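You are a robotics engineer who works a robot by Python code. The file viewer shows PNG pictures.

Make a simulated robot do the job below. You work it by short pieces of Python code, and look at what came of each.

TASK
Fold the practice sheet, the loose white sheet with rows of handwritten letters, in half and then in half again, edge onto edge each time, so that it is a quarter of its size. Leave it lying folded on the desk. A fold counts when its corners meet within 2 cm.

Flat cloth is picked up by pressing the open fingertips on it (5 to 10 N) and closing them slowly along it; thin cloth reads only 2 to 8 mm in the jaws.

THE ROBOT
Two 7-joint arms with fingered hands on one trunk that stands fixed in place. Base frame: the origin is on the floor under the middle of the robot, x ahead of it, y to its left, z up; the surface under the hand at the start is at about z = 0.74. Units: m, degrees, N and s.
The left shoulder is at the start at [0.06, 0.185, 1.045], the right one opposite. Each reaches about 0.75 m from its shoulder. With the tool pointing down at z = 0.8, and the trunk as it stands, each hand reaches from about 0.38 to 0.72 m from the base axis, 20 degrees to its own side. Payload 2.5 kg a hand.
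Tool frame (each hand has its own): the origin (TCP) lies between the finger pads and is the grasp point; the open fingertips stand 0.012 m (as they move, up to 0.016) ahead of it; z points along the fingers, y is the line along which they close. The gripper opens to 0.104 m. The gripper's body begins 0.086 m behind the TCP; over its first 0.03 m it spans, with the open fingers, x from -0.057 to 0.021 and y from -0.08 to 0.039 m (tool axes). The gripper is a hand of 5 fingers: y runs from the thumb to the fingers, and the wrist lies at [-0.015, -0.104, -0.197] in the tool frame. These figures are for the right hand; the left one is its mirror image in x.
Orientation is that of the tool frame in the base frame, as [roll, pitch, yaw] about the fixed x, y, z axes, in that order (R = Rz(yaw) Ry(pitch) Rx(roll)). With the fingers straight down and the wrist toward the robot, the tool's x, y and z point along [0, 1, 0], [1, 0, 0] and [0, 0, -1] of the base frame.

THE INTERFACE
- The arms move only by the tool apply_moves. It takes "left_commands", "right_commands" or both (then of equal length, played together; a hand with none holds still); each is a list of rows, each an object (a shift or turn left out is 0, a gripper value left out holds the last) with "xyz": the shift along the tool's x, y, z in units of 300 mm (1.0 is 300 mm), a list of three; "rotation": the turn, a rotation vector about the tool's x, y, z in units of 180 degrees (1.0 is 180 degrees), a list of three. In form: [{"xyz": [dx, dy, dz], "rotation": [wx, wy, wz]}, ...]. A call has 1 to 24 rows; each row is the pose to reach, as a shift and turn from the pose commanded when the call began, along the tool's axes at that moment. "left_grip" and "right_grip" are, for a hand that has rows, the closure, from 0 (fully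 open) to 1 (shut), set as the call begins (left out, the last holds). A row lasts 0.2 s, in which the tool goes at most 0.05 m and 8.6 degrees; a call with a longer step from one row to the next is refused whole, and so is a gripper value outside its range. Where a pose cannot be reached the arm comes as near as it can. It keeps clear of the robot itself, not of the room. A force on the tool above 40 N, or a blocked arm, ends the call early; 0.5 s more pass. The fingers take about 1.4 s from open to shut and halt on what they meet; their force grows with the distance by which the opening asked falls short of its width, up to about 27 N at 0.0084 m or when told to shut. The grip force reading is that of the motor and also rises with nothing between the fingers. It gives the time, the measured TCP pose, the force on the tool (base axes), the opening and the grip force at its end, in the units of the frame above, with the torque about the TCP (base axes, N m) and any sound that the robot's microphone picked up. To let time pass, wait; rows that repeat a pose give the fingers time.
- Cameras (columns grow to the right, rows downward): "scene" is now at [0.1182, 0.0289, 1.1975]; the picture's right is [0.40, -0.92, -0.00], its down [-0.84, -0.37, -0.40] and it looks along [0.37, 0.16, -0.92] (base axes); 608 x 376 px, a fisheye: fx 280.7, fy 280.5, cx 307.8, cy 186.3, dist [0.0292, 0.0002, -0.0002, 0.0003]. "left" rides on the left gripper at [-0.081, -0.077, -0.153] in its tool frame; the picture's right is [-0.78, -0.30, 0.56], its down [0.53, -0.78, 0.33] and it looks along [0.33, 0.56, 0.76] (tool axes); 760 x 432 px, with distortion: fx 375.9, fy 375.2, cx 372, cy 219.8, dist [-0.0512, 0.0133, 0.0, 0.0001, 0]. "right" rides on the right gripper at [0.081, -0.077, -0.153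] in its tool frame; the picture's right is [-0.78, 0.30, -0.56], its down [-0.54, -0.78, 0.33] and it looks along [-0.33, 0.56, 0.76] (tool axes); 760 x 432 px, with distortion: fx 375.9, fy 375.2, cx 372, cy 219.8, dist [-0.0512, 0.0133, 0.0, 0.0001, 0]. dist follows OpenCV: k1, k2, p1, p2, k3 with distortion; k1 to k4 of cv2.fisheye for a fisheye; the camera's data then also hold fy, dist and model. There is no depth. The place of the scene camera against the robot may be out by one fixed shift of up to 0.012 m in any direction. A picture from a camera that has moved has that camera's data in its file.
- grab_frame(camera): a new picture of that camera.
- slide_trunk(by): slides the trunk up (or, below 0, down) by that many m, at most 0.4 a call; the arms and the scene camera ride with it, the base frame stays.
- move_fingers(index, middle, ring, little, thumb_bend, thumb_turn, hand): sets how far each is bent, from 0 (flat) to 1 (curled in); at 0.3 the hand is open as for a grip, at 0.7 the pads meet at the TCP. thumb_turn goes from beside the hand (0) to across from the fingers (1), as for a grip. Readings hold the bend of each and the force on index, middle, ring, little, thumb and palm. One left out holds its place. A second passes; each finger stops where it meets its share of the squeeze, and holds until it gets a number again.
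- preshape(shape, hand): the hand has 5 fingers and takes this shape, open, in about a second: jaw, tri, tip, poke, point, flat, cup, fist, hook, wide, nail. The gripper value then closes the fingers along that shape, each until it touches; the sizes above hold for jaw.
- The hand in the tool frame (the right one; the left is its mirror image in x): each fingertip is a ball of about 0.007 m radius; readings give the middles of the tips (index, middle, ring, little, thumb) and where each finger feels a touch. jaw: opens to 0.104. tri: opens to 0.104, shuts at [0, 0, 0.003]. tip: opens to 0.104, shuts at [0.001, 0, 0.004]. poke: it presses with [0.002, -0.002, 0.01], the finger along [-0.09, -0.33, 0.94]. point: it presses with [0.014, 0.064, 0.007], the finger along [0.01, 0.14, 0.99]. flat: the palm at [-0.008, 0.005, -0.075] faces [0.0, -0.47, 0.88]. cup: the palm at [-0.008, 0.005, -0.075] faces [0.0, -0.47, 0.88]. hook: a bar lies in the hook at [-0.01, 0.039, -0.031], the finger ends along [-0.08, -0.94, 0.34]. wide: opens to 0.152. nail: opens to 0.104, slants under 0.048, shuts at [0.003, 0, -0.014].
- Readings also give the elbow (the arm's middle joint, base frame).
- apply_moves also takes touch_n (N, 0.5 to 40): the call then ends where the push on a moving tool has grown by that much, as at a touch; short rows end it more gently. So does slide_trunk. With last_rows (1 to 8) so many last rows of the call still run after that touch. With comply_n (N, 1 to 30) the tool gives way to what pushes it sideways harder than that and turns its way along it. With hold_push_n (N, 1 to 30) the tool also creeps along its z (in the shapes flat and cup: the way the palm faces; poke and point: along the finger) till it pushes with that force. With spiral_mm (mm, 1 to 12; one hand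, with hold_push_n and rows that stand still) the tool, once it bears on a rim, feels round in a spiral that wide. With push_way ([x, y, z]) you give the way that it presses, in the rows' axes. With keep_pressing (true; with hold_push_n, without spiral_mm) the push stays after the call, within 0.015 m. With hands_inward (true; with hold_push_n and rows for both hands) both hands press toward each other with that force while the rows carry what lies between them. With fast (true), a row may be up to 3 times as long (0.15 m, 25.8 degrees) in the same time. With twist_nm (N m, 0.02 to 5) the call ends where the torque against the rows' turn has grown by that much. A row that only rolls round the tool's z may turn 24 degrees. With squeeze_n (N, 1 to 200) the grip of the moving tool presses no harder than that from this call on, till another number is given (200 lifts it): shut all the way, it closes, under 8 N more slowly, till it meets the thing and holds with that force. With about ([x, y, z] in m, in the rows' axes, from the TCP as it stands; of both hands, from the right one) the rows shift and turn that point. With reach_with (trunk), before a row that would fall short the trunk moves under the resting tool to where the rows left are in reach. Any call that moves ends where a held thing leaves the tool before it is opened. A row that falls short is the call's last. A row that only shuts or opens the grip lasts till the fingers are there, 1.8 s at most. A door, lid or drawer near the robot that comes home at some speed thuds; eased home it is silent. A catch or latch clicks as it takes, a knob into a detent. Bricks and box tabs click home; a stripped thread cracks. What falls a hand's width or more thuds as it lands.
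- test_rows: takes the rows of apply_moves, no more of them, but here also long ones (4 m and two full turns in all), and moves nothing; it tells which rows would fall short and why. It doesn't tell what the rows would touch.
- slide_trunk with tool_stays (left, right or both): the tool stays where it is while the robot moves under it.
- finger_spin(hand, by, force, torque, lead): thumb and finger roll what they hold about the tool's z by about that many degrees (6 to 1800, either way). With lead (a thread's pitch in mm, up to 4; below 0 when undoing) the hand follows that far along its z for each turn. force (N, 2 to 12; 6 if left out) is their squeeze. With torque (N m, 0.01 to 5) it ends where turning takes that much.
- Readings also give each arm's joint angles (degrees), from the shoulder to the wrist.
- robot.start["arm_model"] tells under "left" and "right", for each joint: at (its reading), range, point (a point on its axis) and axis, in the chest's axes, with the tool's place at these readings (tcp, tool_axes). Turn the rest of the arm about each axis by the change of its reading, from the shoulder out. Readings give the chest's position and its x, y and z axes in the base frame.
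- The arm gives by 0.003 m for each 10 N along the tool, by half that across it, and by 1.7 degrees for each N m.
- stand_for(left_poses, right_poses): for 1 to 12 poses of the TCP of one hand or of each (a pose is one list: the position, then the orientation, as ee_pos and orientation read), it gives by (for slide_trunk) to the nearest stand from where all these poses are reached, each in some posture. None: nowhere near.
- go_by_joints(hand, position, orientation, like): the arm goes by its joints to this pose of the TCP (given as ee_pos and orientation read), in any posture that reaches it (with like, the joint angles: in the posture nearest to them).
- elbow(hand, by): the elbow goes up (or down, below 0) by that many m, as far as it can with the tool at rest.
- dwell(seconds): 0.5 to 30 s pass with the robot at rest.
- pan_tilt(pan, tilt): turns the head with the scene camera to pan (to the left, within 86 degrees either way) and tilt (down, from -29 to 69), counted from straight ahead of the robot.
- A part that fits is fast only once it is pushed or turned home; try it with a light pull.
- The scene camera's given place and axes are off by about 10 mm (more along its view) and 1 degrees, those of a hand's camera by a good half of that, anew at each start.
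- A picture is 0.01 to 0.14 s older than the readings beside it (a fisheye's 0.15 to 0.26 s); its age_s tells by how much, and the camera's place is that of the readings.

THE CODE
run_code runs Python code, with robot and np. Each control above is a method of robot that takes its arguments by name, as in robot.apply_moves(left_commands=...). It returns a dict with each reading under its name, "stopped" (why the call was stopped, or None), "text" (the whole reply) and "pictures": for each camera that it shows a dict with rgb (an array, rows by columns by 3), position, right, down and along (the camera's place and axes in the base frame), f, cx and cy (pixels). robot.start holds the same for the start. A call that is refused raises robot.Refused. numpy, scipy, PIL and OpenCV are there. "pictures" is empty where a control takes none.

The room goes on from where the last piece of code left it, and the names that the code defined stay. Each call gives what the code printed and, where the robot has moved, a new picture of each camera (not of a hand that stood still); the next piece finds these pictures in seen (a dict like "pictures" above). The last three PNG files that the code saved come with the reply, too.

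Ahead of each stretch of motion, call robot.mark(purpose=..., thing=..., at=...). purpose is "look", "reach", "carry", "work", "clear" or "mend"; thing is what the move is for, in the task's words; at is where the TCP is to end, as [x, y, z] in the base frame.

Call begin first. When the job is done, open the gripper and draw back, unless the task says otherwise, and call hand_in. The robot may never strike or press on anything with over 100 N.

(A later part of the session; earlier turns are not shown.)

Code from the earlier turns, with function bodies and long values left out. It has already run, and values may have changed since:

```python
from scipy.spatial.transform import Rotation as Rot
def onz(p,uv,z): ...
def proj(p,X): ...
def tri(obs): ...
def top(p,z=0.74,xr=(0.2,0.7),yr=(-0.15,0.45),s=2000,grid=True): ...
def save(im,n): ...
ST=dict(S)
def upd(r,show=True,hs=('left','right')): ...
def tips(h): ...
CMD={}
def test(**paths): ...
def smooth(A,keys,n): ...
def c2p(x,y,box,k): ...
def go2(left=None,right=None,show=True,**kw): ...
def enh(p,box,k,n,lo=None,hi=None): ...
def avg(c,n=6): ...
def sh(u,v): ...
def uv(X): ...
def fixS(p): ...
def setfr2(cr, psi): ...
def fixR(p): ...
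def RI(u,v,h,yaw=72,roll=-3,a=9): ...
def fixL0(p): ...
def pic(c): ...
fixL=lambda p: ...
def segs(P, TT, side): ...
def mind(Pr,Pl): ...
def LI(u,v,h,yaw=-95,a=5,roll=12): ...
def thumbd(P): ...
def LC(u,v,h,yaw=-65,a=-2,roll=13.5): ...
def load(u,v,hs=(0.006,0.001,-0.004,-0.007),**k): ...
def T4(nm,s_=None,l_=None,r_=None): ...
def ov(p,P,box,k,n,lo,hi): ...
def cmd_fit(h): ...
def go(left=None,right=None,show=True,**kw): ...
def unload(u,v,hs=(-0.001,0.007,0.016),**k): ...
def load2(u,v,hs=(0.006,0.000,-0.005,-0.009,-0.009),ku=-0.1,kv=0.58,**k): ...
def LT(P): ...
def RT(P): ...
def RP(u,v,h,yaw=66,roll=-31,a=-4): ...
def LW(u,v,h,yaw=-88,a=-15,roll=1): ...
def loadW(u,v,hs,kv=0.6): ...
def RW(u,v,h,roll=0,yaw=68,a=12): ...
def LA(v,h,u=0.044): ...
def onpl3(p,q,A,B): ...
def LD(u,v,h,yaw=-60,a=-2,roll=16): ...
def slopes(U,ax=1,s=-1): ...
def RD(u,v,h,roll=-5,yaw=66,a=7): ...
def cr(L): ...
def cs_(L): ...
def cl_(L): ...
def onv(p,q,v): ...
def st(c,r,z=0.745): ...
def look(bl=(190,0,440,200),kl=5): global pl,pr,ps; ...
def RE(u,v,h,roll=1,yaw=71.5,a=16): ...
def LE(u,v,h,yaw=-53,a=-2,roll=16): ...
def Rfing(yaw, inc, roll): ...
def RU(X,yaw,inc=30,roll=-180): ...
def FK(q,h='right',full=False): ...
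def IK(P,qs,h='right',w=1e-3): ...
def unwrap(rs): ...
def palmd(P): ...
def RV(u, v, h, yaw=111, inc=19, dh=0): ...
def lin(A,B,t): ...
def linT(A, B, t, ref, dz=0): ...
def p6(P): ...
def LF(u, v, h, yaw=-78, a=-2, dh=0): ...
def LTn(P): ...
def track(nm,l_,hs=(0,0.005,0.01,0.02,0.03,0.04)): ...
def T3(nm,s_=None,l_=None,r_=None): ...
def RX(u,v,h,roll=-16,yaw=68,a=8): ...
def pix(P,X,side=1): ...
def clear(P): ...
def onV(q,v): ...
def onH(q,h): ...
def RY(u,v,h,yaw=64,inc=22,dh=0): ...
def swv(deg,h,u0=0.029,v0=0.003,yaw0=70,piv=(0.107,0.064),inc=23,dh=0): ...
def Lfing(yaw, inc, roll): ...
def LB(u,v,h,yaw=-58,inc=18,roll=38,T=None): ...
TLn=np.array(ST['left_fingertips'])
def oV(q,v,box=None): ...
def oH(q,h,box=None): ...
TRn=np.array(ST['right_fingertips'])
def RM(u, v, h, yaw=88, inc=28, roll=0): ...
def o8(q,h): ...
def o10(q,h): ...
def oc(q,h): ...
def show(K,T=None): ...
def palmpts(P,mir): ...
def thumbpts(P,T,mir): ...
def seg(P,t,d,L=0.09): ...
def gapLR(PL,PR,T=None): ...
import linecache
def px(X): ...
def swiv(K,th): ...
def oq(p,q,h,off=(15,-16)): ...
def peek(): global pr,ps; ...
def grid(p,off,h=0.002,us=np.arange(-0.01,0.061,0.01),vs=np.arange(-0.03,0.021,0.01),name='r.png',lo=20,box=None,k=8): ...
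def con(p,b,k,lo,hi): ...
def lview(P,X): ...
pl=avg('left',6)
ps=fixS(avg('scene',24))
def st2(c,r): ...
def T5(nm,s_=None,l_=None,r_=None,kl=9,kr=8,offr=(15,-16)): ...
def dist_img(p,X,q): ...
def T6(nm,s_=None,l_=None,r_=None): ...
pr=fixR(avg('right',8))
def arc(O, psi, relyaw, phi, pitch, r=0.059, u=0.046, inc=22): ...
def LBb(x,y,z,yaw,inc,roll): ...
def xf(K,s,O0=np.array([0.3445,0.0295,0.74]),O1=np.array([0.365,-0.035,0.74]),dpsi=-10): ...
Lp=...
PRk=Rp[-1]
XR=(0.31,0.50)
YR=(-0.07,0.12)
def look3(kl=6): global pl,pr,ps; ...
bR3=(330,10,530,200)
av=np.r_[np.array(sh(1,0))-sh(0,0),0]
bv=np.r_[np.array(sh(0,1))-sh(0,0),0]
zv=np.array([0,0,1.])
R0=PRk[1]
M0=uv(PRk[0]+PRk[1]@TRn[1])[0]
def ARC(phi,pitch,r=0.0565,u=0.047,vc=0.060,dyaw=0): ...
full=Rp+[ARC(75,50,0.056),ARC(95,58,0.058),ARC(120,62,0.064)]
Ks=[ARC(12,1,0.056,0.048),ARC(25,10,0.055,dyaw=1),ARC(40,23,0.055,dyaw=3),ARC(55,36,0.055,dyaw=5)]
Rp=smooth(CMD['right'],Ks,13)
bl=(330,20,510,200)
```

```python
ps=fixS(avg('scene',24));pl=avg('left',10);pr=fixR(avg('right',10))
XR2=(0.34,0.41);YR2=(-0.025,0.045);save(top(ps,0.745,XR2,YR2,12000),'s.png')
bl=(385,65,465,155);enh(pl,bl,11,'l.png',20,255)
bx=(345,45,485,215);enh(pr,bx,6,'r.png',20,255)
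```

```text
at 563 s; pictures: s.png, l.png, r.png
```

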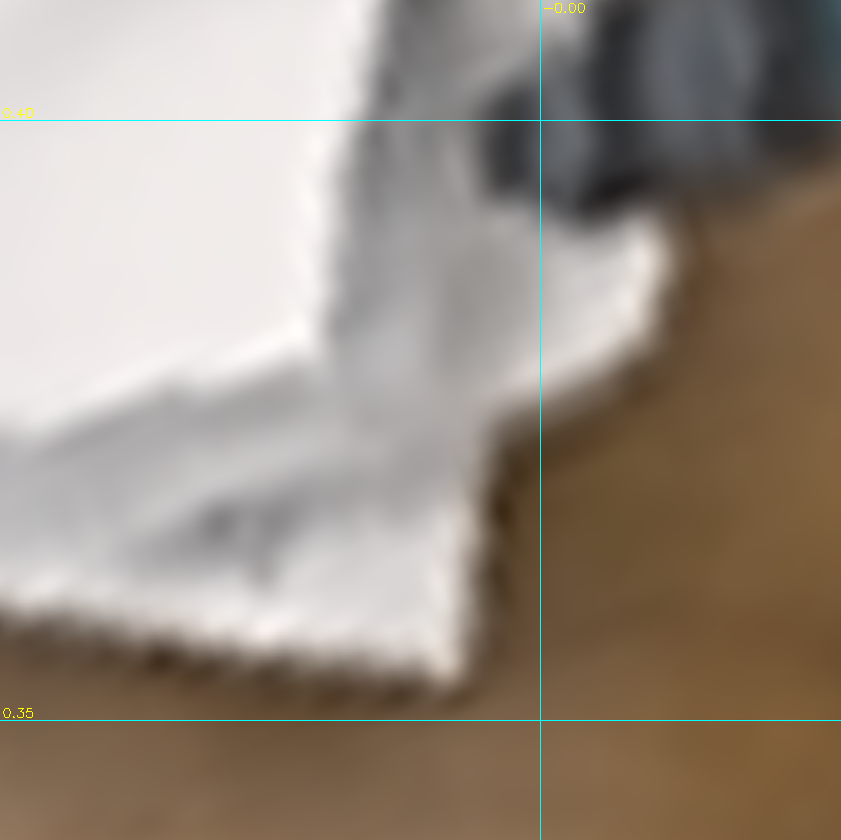

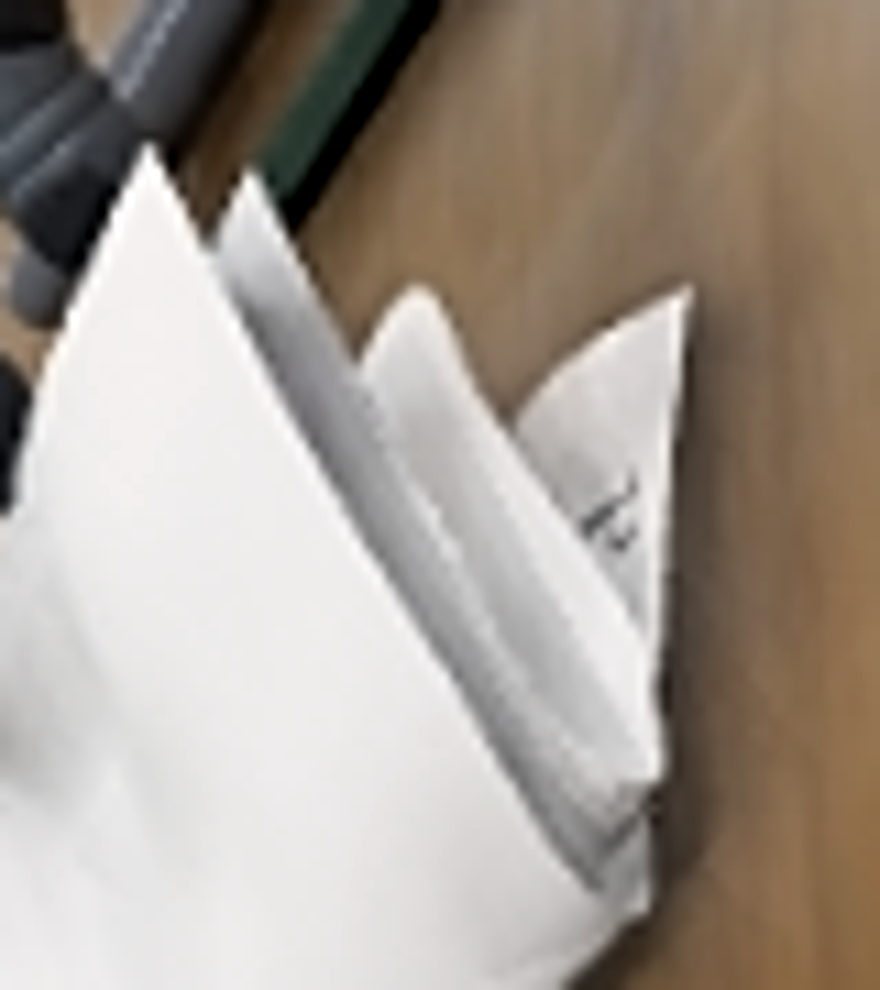

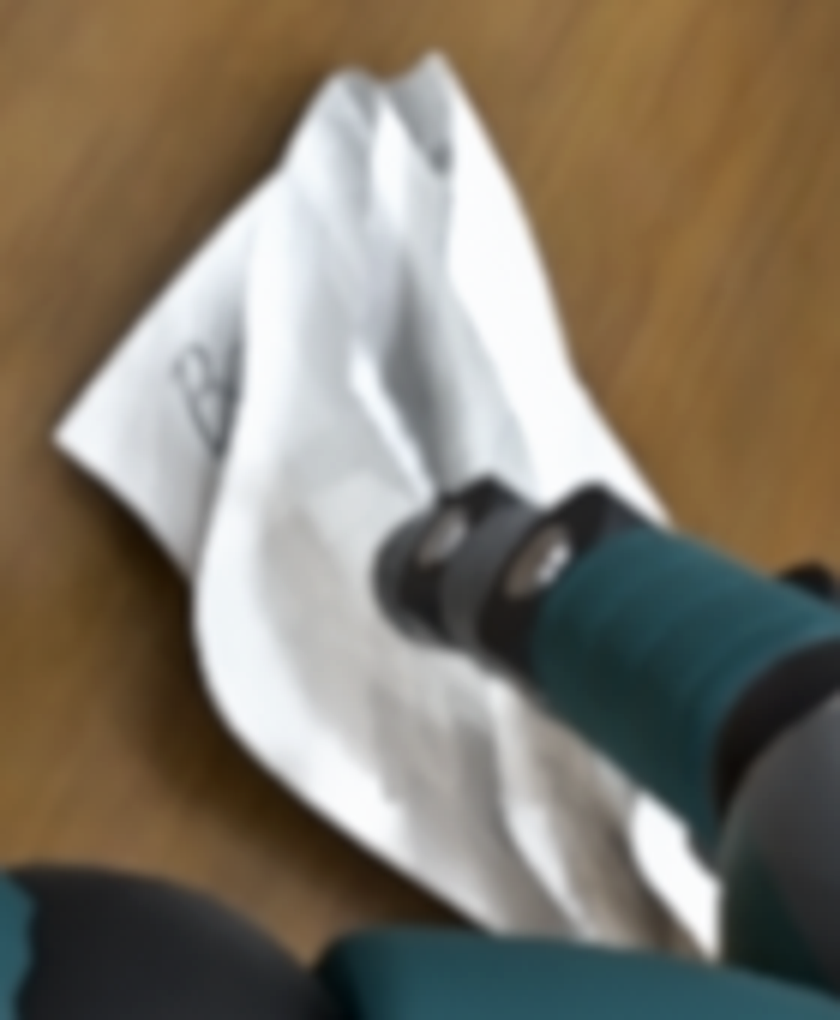

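```python
X0=np.ravel(onz(ps,st2(458,682),0.743));print(np.round(X0,4))
oL=dist_img(pl,X0,c2p(690,288,bl,11));oR=dist_img(pr,X0,c2p(52,437,bx,6));print(oL,oR)
def T7(nm,s_=None,l_=None,r_=None,kl=11,kr=6):
    obs=[]
    if s_: obs.append((ps,st2(*s_)))
    if l_: obs.append((pl,np.ravel(c2p(*l_,bl,kl))+oL))
    if r_: obs.append((pr,np.ravel(c2p(*r_,bx,kr))+oR))
    X,e=tri(obs);print(nm,np.round(np.ravel(X)-X0,4),[np.round(a,1).tolist() for a in e]);return X
T7('UL',(655,345),(418,287),(215,705));T7('UL sl',(655,345),(418,287))
T7('UR',None,(250,168),(355,350));T7('LR',(318,345),(148,143));T7('LR3',(318,345),(148,143),(455,280))
T7('junc',(495,420),None,(192,580))
for n,q in [('CR',(597,152)),('piv',(272,210)),('nearfold',(255,670)),('nearfold2',(295,705))]: print(n,[np.round(np.ravel(onz(ps,proj(ps,[XR[1]-q[1]/5000,YR[1]-q[0]/5000,0.745])[0],0.74+h)),4).tolist() for h in (0.003,0.012,0.02)])
```

```text
[0.3542 0.0067 0.743 ]
[ 3.0559 -1.979 ] [-3.9295 -3.9859]
UL [ 0.0225 -0.0169  0.0135] [[0.9, -0.4], [-1.6, 1.4], [-3.7, -3.4]]
UL sl [ 0.0203 -0.0156  0.0137] [[0.0, 0.3], [-0.5, 0.4]]
UR [0.003  0.0064 0.0389] [[-0.2, 0.1], [-0.4, -0.1]]
LR [0.0015 0.0125 0.0488] [[0.0, 0.4], [-0.7, 0.6]]
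LR3 [0.0019 0.0124 0.0489] [[0.2, 0.2], [-1.0, 0.8], [-1.0, -0.6]]
junc [ 0.0199 -0.0029  0.0056] [[0.2, -0.4], [-1.0, -0.8]]
CR [[0.4711, 0.0005, 0.743], [0.4647, 0.001, 0.752], [0.459, 0.0015, 0.76]]
piv [[0.4594, 0.0657, 0.743], [0.4533, 0.0651, 0.752], [0.4478, 0.0645, 0.76]]
nearfold [[0.367, 0.0692, 0.743], [0.3625, 0.0684, 0.752], [0.3585, 0.0678, 0.76]]
nearfold2 [[0.36, 0.0611, 0.743], [0.3556, 0.0606, 0.752], [0.3518, 0.06, 0.76]]
at 563 s; pictures: none, as the robot has not moved
```

```python
setfr2([0.3542,0.005],-3)
av=np.r_[np.array(sh(1,0))-sh(0,0),0];bv=np.r_[np.array(sh(0,1))-sh(0,0),0]
print(np.round(TLn,4).tolist(),ST['left_bend']);print(np.round(uv(tips('right')),4).tolist())
for yaw,a in [(-68,-2),(-66,8),(-66,14)]:
    P=LF(0.030,0.071,0.009,yaw,a,0);show(P,TLn);q,e=IK(P,np.array(ST['left_joint angles'],float),'left');print(palmd(P),np.round(q),round(e,3),np.round(FK(q,'left',True)[2][[3,5]],3).tolist(),thumbpts(P,TLn,-1)[[0,4,7]].tolist())
print(ST['left_elbow'])
```

```text
[[-0.0109, 0.0959, -0.0245], [0.0111, 0.1052, -0.0174], [0.0336, 0.0985, -0.0239], [0.0552, 0.0763, -0.0371], [-0.1072, -0.0462, -0.0857]] [0.36, 0.0, 0.0, 0.0, 0.02, 0.03]
[[0.0244, -0.0071, 0.0471], [0.0451, 0.0025, 0.0461], [0.0656, -0.0033, 0.0586], [0.08, -0.0149, 0.0848], [-0.0943, -0.1195, 0.1204]]
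[[0.03, 0.071, 0.009], [0.0366, 0.095, 0.009], [0.0226, 0.1149, 0.0111], [-0.0072, 0.1304, 0.0098], [-0.097, -0.0555, -0.0239]]
[0.073 0.152] [-40.  -7. -23. 107.  76.  29. -88.] 0.001 [[-0.096, 0.144, 0.873], [0.124, 0.055, 0.778]] [[0.254, -0.045, -0.033], [0.256, 0.002, -0.025], [0.257, 0.038, -0.019]]
[[0.03, 0.071, 0.009], [0.0375, 0.0948, 0.009], [0.0243, 0.1152, 0.0067], [-0.0038, 0.1313, -0.0023], [-0.0918, -0.0538, -0.0439]]
[0.076 0.153] [-28.   6. -33.  91.  61.  45. -56.] 0.001 [[-0.053, 0.2, 0.845], [0.124, 0.065, 0.72]] [[0.26, -0.044, -0.053], [0.26, 0.005, -0.049], [0.26, 0.041, -0.046]]
[[0.03, 0.071, 0.009], [0.0387, 0.0943, 0.009], [0.0272, 0.1152, 0.0044], [0.0012, 0.1325, -0.0084], [-0.0918, -0.0494, -0.0533]]
[0.077 0.151] [-22.   9. -37.  83.  56.  52. -42.] 0.001 [[-0.027, 0.217, 0.836], [0.129, 0.077, 0.69]] [[0.26, -0.04, -0.062], [0.262, 0.009, -0.06], [0.263, 0.046, -0.059]]
[-0.0096, 0.4217, 0.9802]
at 563 s; pictures: none, as the robot has not moved
```

```python
show(LE(0.03,0.071,0.009,-68),TLn)
```

```text
[[0.0304, 0.0721, 0.009], [0.0369, 0.0961, 0.0081], [0.0231, 0.1161, 0.0105], [-0.0068, 0.1315, 0.0103], [-0.098, -0.0551, -0.0146]]
at 563 s; pictures: none, as the robot has not moved
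```

```python
import ast,re,types
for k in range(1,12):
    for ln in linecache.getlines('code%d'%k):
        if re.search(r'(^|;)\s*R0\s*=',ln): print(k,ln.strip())
Rarc=R0.copy();R0=np.array([[0,1,0],[1,0,0],[0,0,-1.]])
new=set()
for k in range(360,440):
    s_=''.join(linecache.getlines('code%d'%k))
    if not s_: continue
    def walk(n):
        for c in ast.iter_child_nodes(n):
            if isinstance(c,(ast.FunctionDef,)): new.add(c.name);continue
            if isinstance(c,(ast.Lambda,ast.ListComp,ast.GeneratorExp)): continue
            if isinstance(c,ast.Name) and isinstance(c.ctx,ast.Store): new.add(c.id)
            walk(c)
    walk(ast.parse(s_))
import dis
def gl(co):
    s={i.argval for i in dis.get_instructions(co) if i.opname=='LOAD_GLOBAL'}
    for c in co.co_consts:
        if isinstance(c,types.CodeType): s|=gl(c)
    return s
for n_,f_ in list(globals().items()):
    if isinstance(f_,types.FunctionType) and f_.__code__.co_filename.startswith('code') and int(f_.__code__.co_filename[4:])<360:
        x_=gl(f_.__code__)&new-{'pr','pl','ps','bl','XR','YR'}
        if x_: print(n_,x_)
show(LE(0.03,0.071,0.009,-68),TLn)
```

```text
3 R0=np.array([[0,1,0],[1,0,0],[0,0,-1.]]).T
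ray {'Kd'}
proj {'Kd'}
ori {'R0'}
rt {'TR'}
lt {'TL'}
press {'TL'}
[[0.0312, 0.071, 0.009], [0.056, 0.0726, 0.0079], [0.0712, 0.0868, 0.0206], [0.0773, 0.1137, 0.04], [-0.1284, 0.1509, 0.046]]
at 563 s; pictures: none, as the robot has not moved
```

```python
for yaw_,a_ in [(-70,-2),(-70,-8),(-64,-6)]:
    P=LF(0.030,0.071,0.009,yaw_,a_,0);show(P,TLn);q,e=IK(P,np.array(ST['left_joint angles'],float),'left');print(palmd(P),np.round(q),round(e,3),np.round(FK(q,'left',True)[2][[3,5]],3).tolist(),thumbpts(P,TLn,-1)[[0,4,7]].tolist())
Rarc=RY(0,0,0.01,84,28,0)[1]
def ARC(phi,pitch,r=0.045,u=0.042,vc=0.058,dyaw=0):
    c=np.r_[sh(u,vc),0.743];X=c+r*(-np.cos(np.radians(phi))*bv+np.sin(np.radians(phi))*zv)
    R=Rot.from_rotvec(-np.radians(pitch)*av).as_matrix()@Rot.from_euler('z',dyaw,degrees=True).as_matrix()@Rarc
    return (X-R@TRn[1],R)
q=np.array(ST['right_joint angles'],float)
for a_ in [(22,8,0.062),(26,2,0.044),(45,14,0.043),(70,34,0.044),(95,50,0.047),(120,58,0.055),(125,58,0.075)]:
    P=ARC(*a_);q,e=IK(P,q);print(a_,np.round(q),round(e,2));show(P)
```

```text
[[0.03, 0.071, 0.009], [0.0549, 0.0717, 0.009], [0.07, 0.0852, 0.0226], [0.0763, 0.1114, 0.0427], [-0.1281, 0.1558, 0.0409]]
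[0.043 0.031] [ -5.  37.  -9. 122.  50. -69. -50.] 0.001 [[0.061, 0.345, 0.873], [0.291, 0.245, 0.928]] [[0.234, 0.167, 0.032], [0.28, 0.168, 0.045], [0.314, 0.168, 0.055]]
[[0.03, 0.071, 0.009], [0.0549, 0.0726, 0.009], [0.0696, 0.0851, 0.0239], [0.0751, 0.1093, 0.0466], [-0.1307, 0.1464, 0.0501]]
[0.056 0.045] [ -3.  34. -11. 127.  40. -77. -46.] 0.001 [[0.068, 0.331, 0.864], [0.285, 0.222, 0.944]] [[0.231, 0.158, 0.041], [0.277, 0.158, 0.054], [0.311, 0.158, 0.064]]
[[0.03, 0.071, 0.009], [0.0546, 0.0749, 0.009], [0.068, 0.0892, 0.0234], [0.0711, 0.1146, 0.0454], [-0.1372, 0.1326, 0.0471]]
[0.056 0.049] [ -7.  30.  -8. 129.  36. -77. -43.] 0.001 [[0.05, 0.318, 0.856], [0.271, 0.219, 0.939]] [[0.224, 0.145, 0.038], [0.269, 0.149, 0.051], [0.303, 0.153, 0.061]]
(22, 8, 0.062) [  25.   41.  -36.  106. -105.   71.  124.] 0.0
[[0.0192, -0.0114, 0.0279], [0.042, 0.0005, 0.0262], [0.0623, -0.0076, 0.0332], [0.0818, -0.0254, 0.0514], [-0.079, -0.152, 0.0789]]
(26, 2, 0.044) [  22.   38.  -35.  102. -102.   66.  118.] 0.0
[[0.0192, 0.0065, 0.0227], [0.042, 0.0185, 0.0223], [0.0623, 0.0097, 0.0284], [0.0818, -0.01, 0.0446], [-0.079, -0.1387, 0.0588]]
(45, 14, 0.043) [  32.   35.  -40.  108. -113.   79.  135.] 0.0
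[[0.0192, 0.016, 0.0363], [0.042, 0.0276, 0.0334], [0.0623, 0.0203, 0.0412], [0.0818, 0.0044, 0.0612], [-0.079, -0.1185, 0.1018]]
(70, 34, 0.044) [  49.   22.  -52.  106. -123.  102.  151.] 0.0
[[0.0192, 0.033, 0.0511], [0.042, 0.043, 0.0443], [0.0623, 0.0387, 0.0541], [0.0818, 0.0307, 0.0783], [-0.079, -0.071, 0.1586]]
(95, 50, 0.047) [  61.    6.  -61.   93. -125.  115.  157.] 0.0
[[0.0192, 0.0544, 0.059], [0.042, 0.0621, 0.0498], [0.0623, 0.0607, 0.0604], [0.0818, 0.0597, 0.0859], [-0.079, -0.016, 0.191]]
(120, 58, 0.055) [  70.   -3.  -70.   80. -121.  115.  160.] 0.0
[[0.0192, 0.0791, 0.0608], [0.042, 0.0855, 0.0506], [0.0623, 0.0856, 0.0613], [0.0818, 0.0881, 0.0867], [-0.079, 0.0279, 0.2013]]
(125, 58, 0.075) [  73.   -7.  -71.   76. -119.  115.  160.] 0.0
[[0.0192, 0.0947, 0.0746], [0.042, 0.101, 0.0644], [0.0623, 0.1011, 0.0751], [0.0818, 0.1036, 0.1005], [-0.079, 0.0434, 0.2151]]
at 563 s; pictures: none, as the robot has not moved
```

```python
PLs=LF(0.032,0.0715,0.0085,-71,-5,0)
robot.mark(purpose='reach',thing='practice sheet: stop behind the second fold',at=PLs[0].tolist())
r=upd(robot.move_fingers(index=0,hand='left'),True,hs=['left']);print(ST['left_bend'])
if ST['left_bend'][0]>0.04: r=upd(robot.move_fingers(index=0,hand='left'),True,hs=['left']);print(ST['left_bend'])
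Lp=smooth(CMD['left'],[LF(0.028,0.098,0.05,-69,-3,0),LF(0.031,0.079,0.018,-70,-5,0),PLs],14)
Rp=smooth(CMD['right'],[ARC(33,22,0.074),ARC(21,6,0.064)],12);Rp+=[Rp[-1]]*2
print(min(palmd(p).min() for p in Lp));print(np.round(uv(np.array([p[0]+p[1]@TRn[1] for p in Rp])),3).tolist())
r=go2(left=Lp,right=Rp);bl=(250,0,460,200);look3(5)
```

```text
stopped: None t 564.0 chest [0.0027, 0.0001, 1.0907]
left [0.347, 0.22, 0.8067] [159.2, -26.8, 19.9] F [0.6, 0.7, 0.0] w 0.1622 g 0.1 ff [0.0, 0.0, 0.1, 0.1, 0.0, 0.1] q [-39.1, 59.6, 20.9, 122.4, 110.1, -41.6, -93.4]
[0.13, 0.0, 0.0, 0.0, 0.02, 0.03]
stopped: None t 564.9 chest [0.0027, 0.0001, 1.0907]
left [0.347, 0.22, 0.8067] [159.2, -26.8, 19.9] F [-0.1, -0.1, 0.6] w 0.167 g 0.0 ff [0.0, 0.0, 0.0, 0.0, 0.0, 0.0] q [-39.1, 59.6, 20.9, 122.4, 110.1, -41.6, -93.4]
[0.0, 0.0, 0.0, 0.0, 0.02, 0.03]
0.036
[[0.047, 0.002, 0.047], [0.046, 0.0, 0.047], [0.045, -0.001, 0.046], [0.043, -0.003, 0.045], [0.042, -0.004, 0.044], [0.042, -0.004, 0.042], [0.042, -0.004, 0.04], [0.042, -0.004, 0.037], [0.042, -0.003, 0.034], [0.042, -0.002, 0.031], [0.042, -0.002, 0.029], [0.042, -0.002, 0.026], [0.042, -0.002, 0.026], [0.042, -0.002, 0.026]]
stopped: None t 568.7 chest [0.0042, 0.0006, 1.0931]
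left [0.3728, 0.1726, 0.7378] [-174.8, -19.8, 18.7] F [1.0, -0.1, 0.8] w 0.1667 g 0.0 ff [0.1, 0.1, 0.2, 0.0, 0.0, 0.0] q [-67.4, 136.1, 16.3, 123.9, -14.8, -22.6, 78.9]
right [0.3853, -0.0983, 0.7426] [175.7, 7.1, 179.0] F [-0.9, -0.7, 0.2] w 0.1649 g 0.1 ff [0.0, 0.0, 0.1, 0.1, 0.0, 0.0] q [24.2, 42.2, -36.2, 104.7, -102.0, 68.3, 121.3]
R [[0.0195, -0.0131, 0.0268], [0.0393, -0.0017, 0.0258], [0.062, -0.0093, 0.0317]] L [[0.0299, 0.0708, 0.0095], [0.0552, 0.0727, 0.0093]]
at 569 s; pictures: scene, right, left, r.png, s.png, l.png
```

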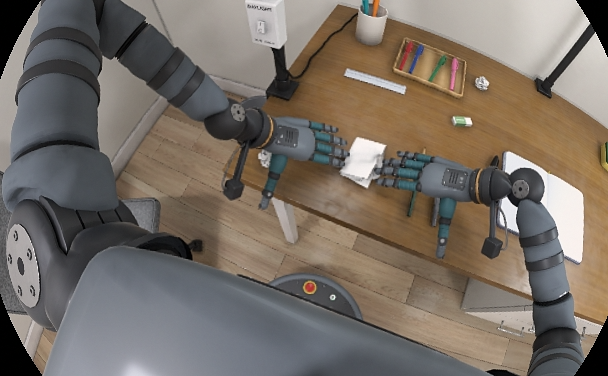

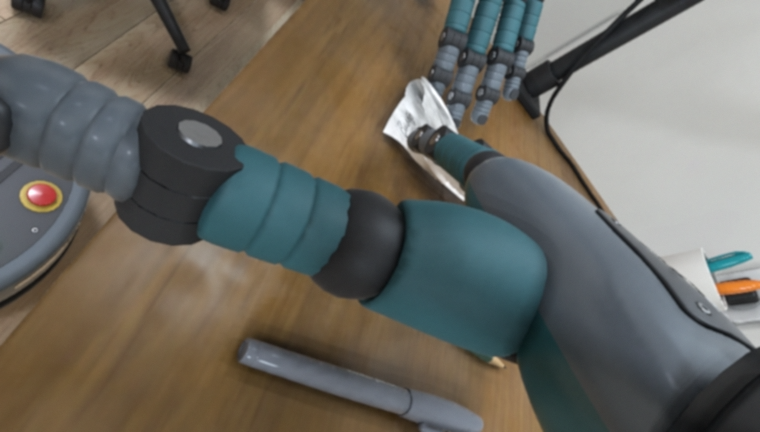

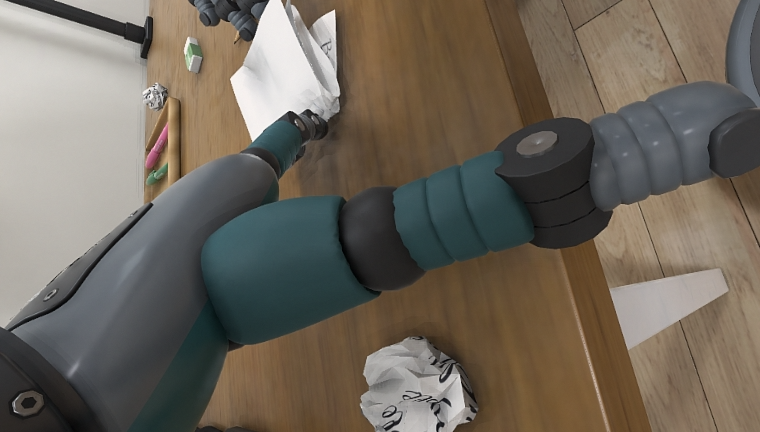

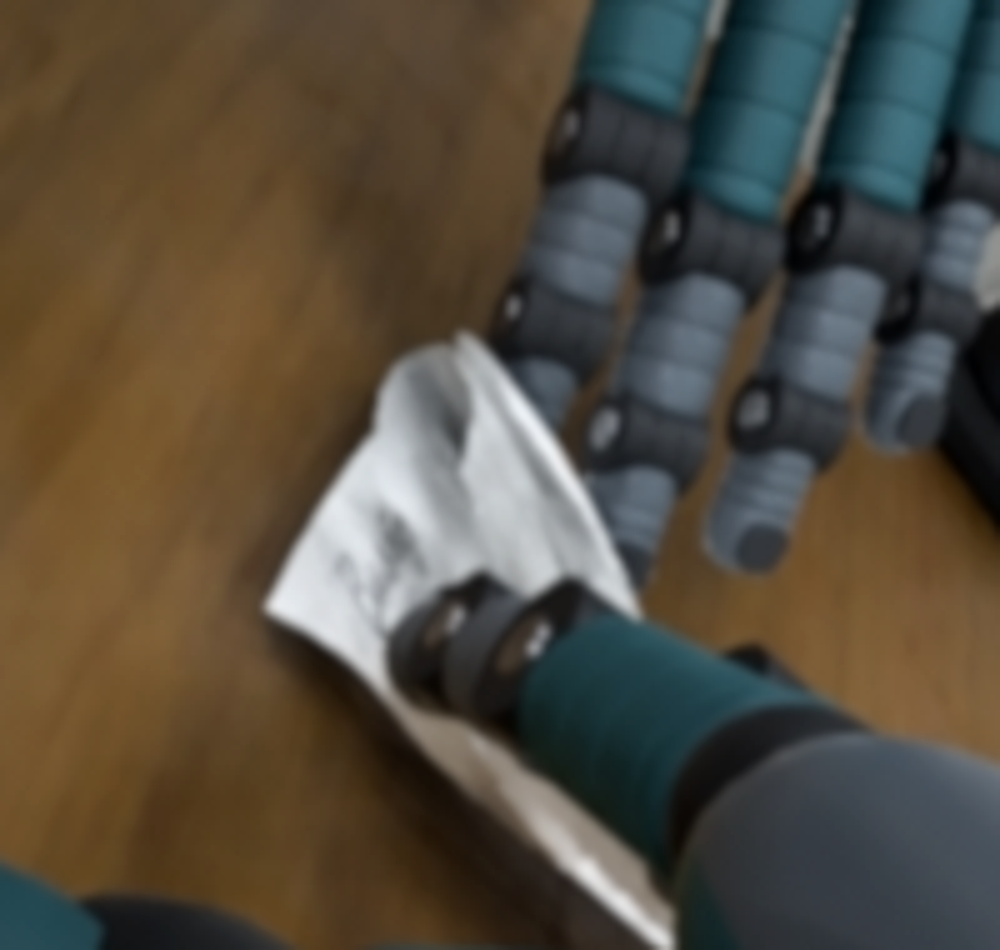

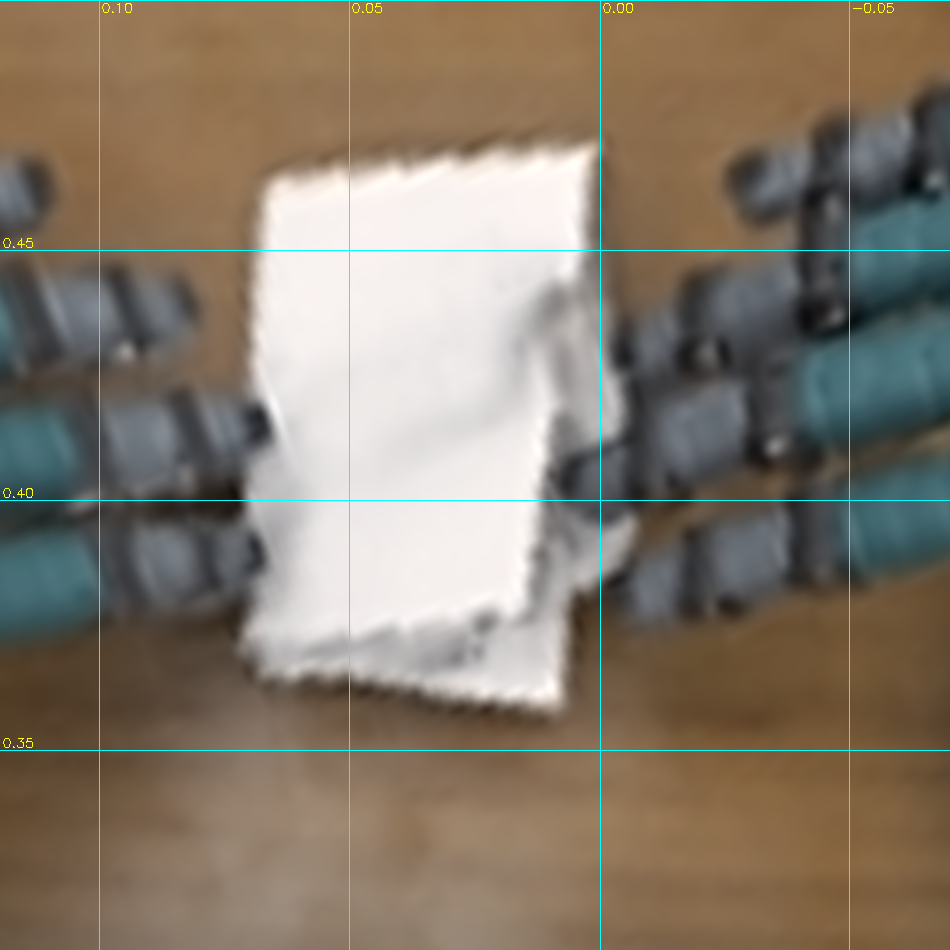

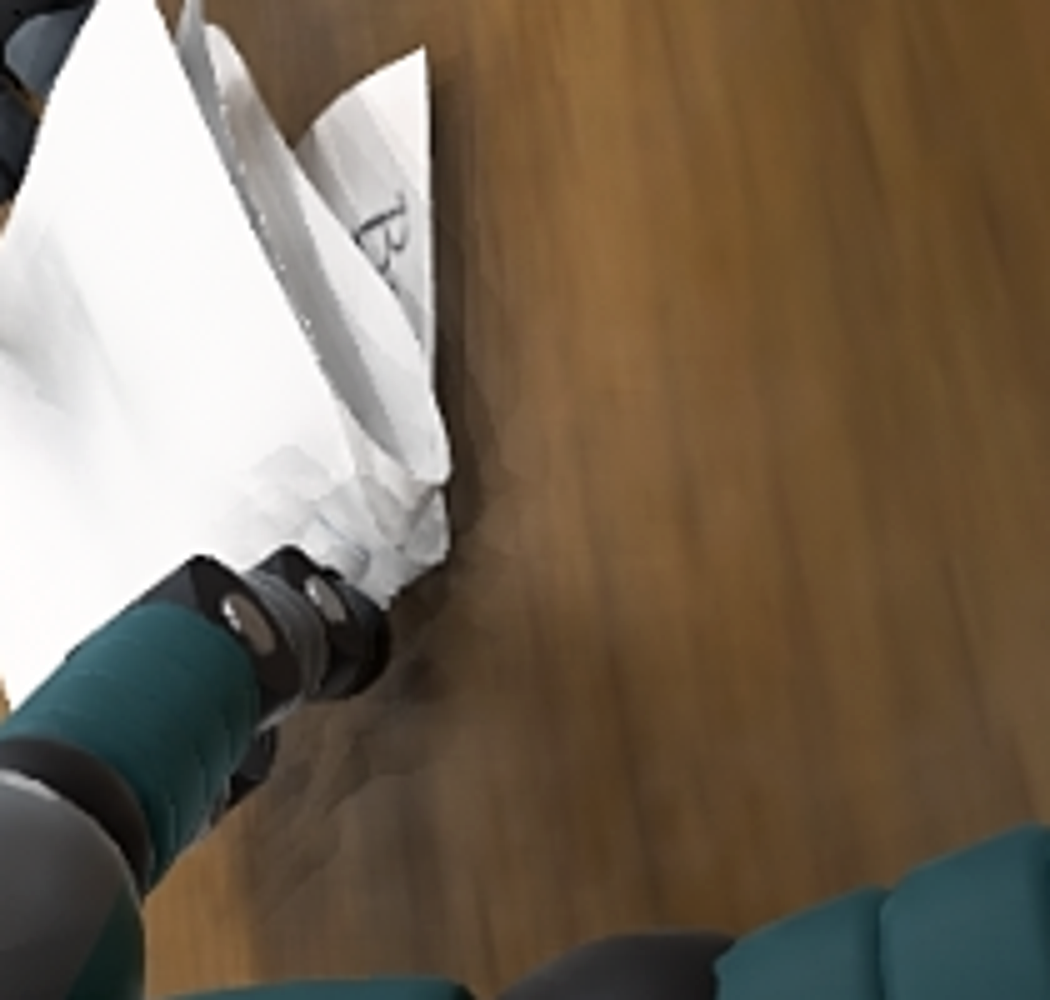

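```python
print(ST['left_elbow'],ST['right_elbow'])
Ks=[ARC(31,6,0.052),ARC(40,10,0.045),ARC(55,21,0.044),ARC(75,37,0.045)]
Rp=smooth(CMD['right'],Ks,14)
PLs2=LF(0.032,0.0765,0.0085,-71,-5,0)
Lp=[PLs]*5+smooth(PLs,[PLs2],7)+[PLs2]*2
robot.mark(purpose='work',thing='practice sheet: turn it over to reach the first crease',at=Rp[-1][0].tolist())
r=go2(left=Lp,right=Rp);look3(5)
```

```text
[0.2533, 0.3678, 1.1542] [0.1591, -0.3578, 0.9115]
stopped: stopped in row 8 (left hand): the held thing left the tool; the commanded pose is now the measured one t 570.6 chest [0.0043, 0.0007, 1.0931]
left [0.3726, 0.1727, 0.7378] [-174.8, -19.8, 18.7] F [-0.2, 0.6, 0.2] w 0.1667 g 0.0 ff [0.1, 0.1, 0.0, 0.0, 0.0, 0.0] q [-67.4, 136.1, 16.3, 123.9, -14.8, -22.6, 78.9]
right [0.3872, -0.07, 0.7719] [-173.4, 6.5, -179.2] F [-0.3, -0.7, -0.9] w 0.1649 g 0.0 ff [0.1, 0.0, 0.0, 0.1, 0.0, 0.0] q [35.5, 35.1, -44.1, 109.1, -113.8, 80.4, 138.1]
stopped: None t 573.0 chest [0.0037, 0.001, 1.0956]
left [0.3746, 0.1775, 0.736] [-174.8, -19.8, 18.7] F [0.2, 0.2, 0.3] w 0.1667 g 0.0 ff [0.0, 0.1, 0.0, 0.1, 0.0, 0.0] q [-66.6, 137.1, 14.2, 123.3, -19.5, -22.3, 84.0]
right [0.3879, -0.0491, 0.8198] [-153.1, 5.2, -177.1] F [0.2, 0.1, 0.1] w 0.1649 g 0.1 ff [0.1, 0.1, 0.0, 0.1, 0.1, 0.1] q [52.5, 20.6, -55.5, 105.7, -121.9, 103.2, 153.6]
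R [[0.0188, 0.0359, 0.0548], [0.0393, 0.0449, 0.0477], [0.0612, 0.042, 0.0572]] L [[0.0314, 0.0758, 0.0077], [0.0567, 0.0777, 0.0075]]
at 573 s; pictures: scene, right, left, r.png, s.png, l.png
```

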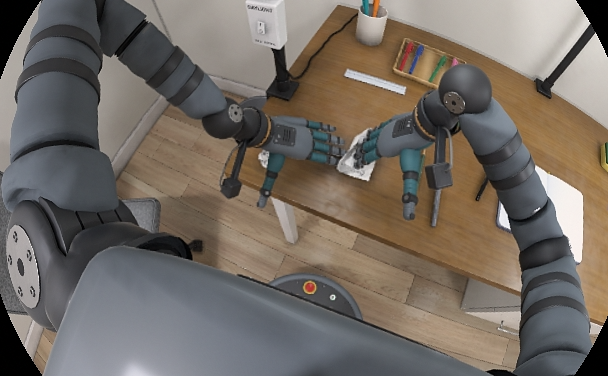

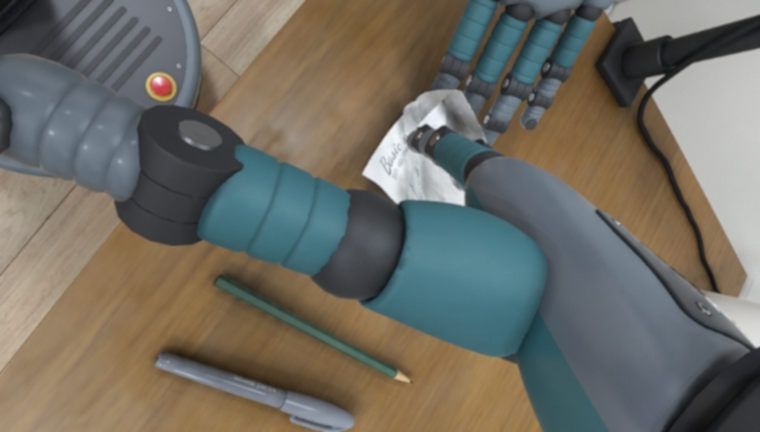

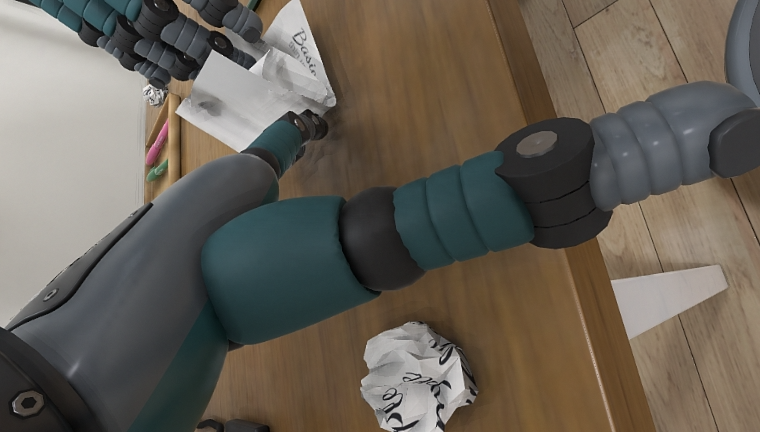

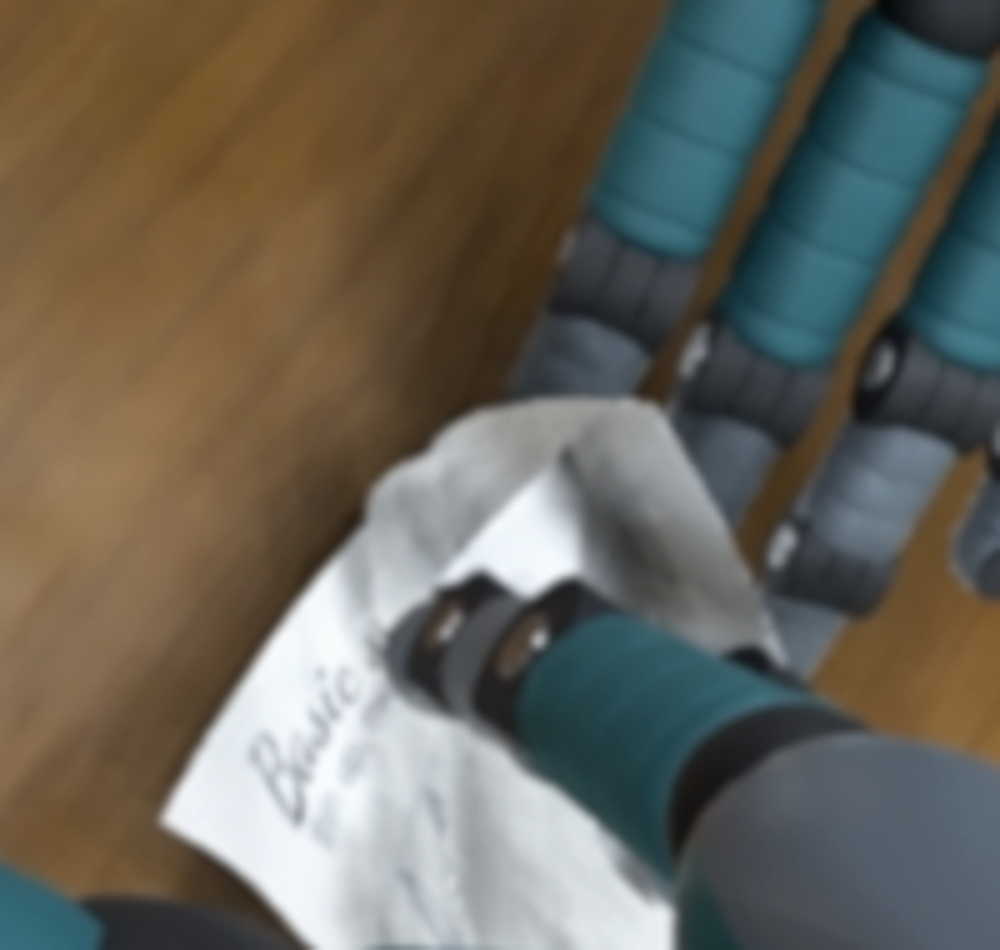

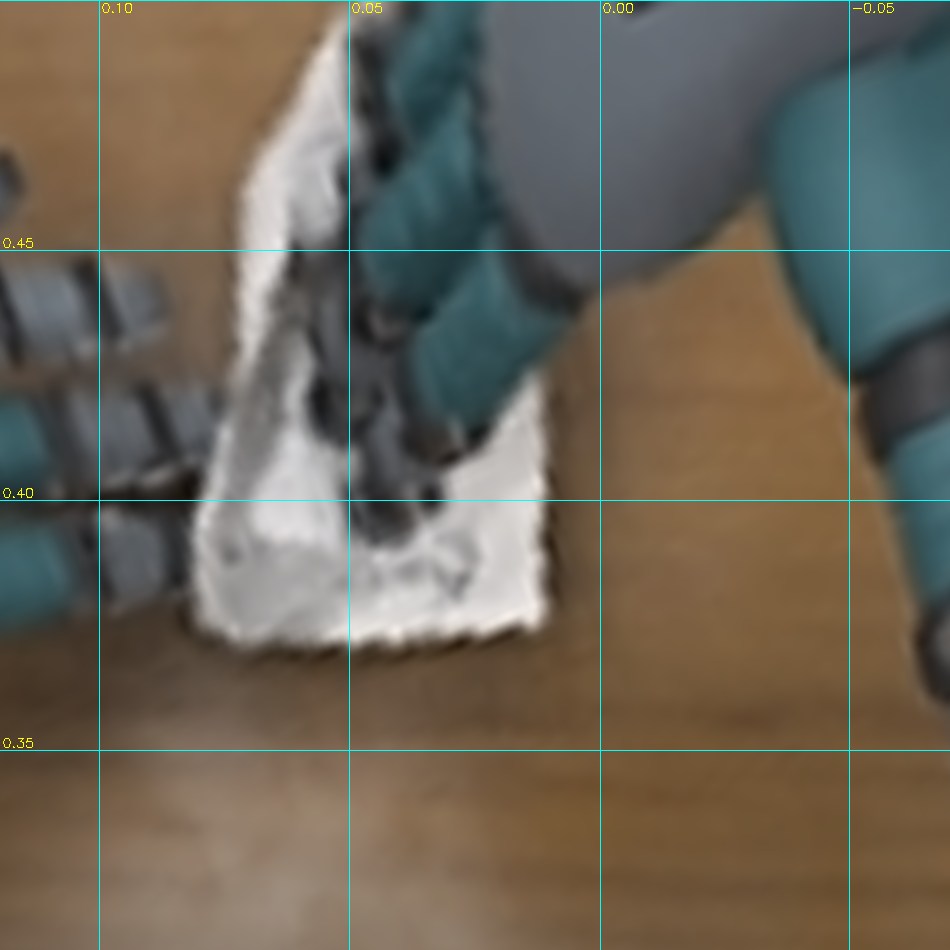

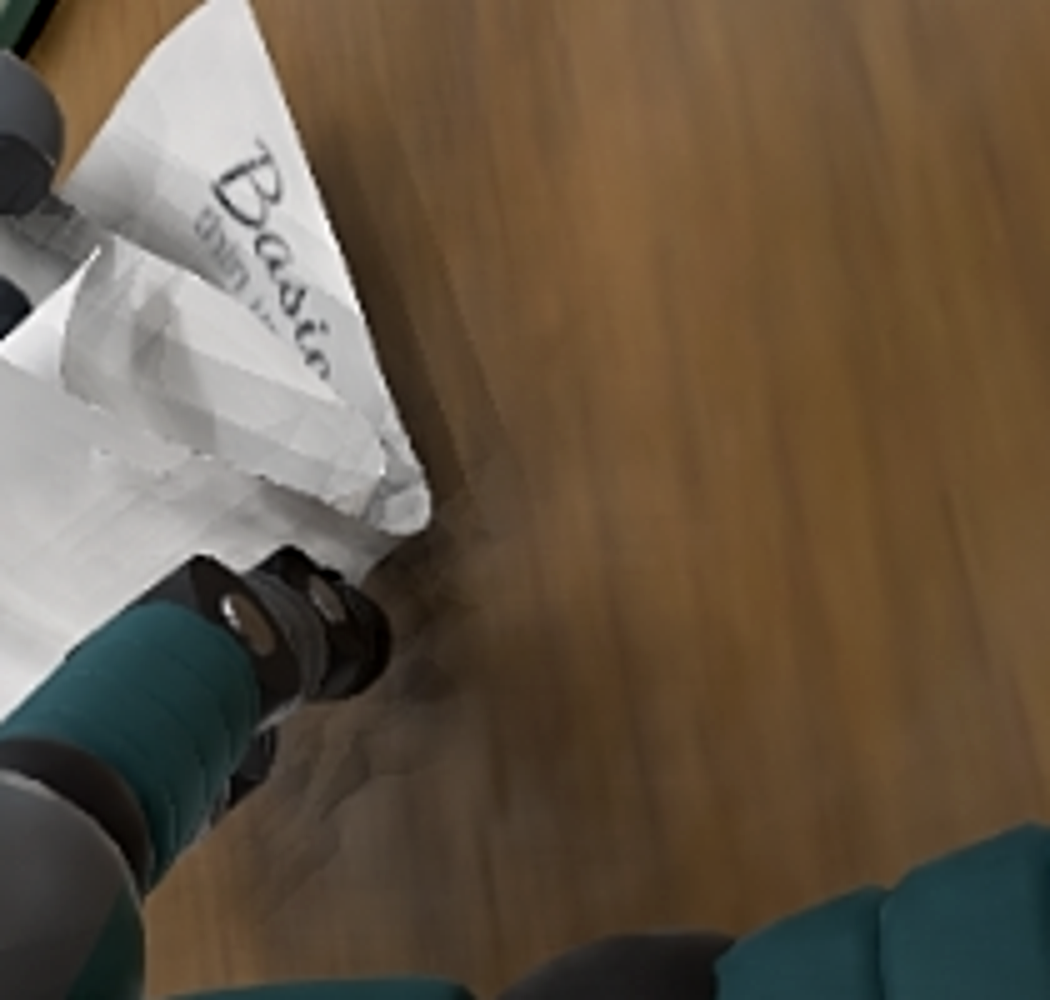

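```python
pl=avg('left',10);enh(pl,(165,0,345,160),6,'l.png',20,255)
pr=fixR(avg('right',10));enh(pr,(350,75,520,215),6,'r.png',20,255)
ps=fixS(avg('scene',20));enh(ps,(325,120,395,190),14,'s.png',20,255)
```

```text
at 573 s; pictures: l.png, r.png, s.png
```

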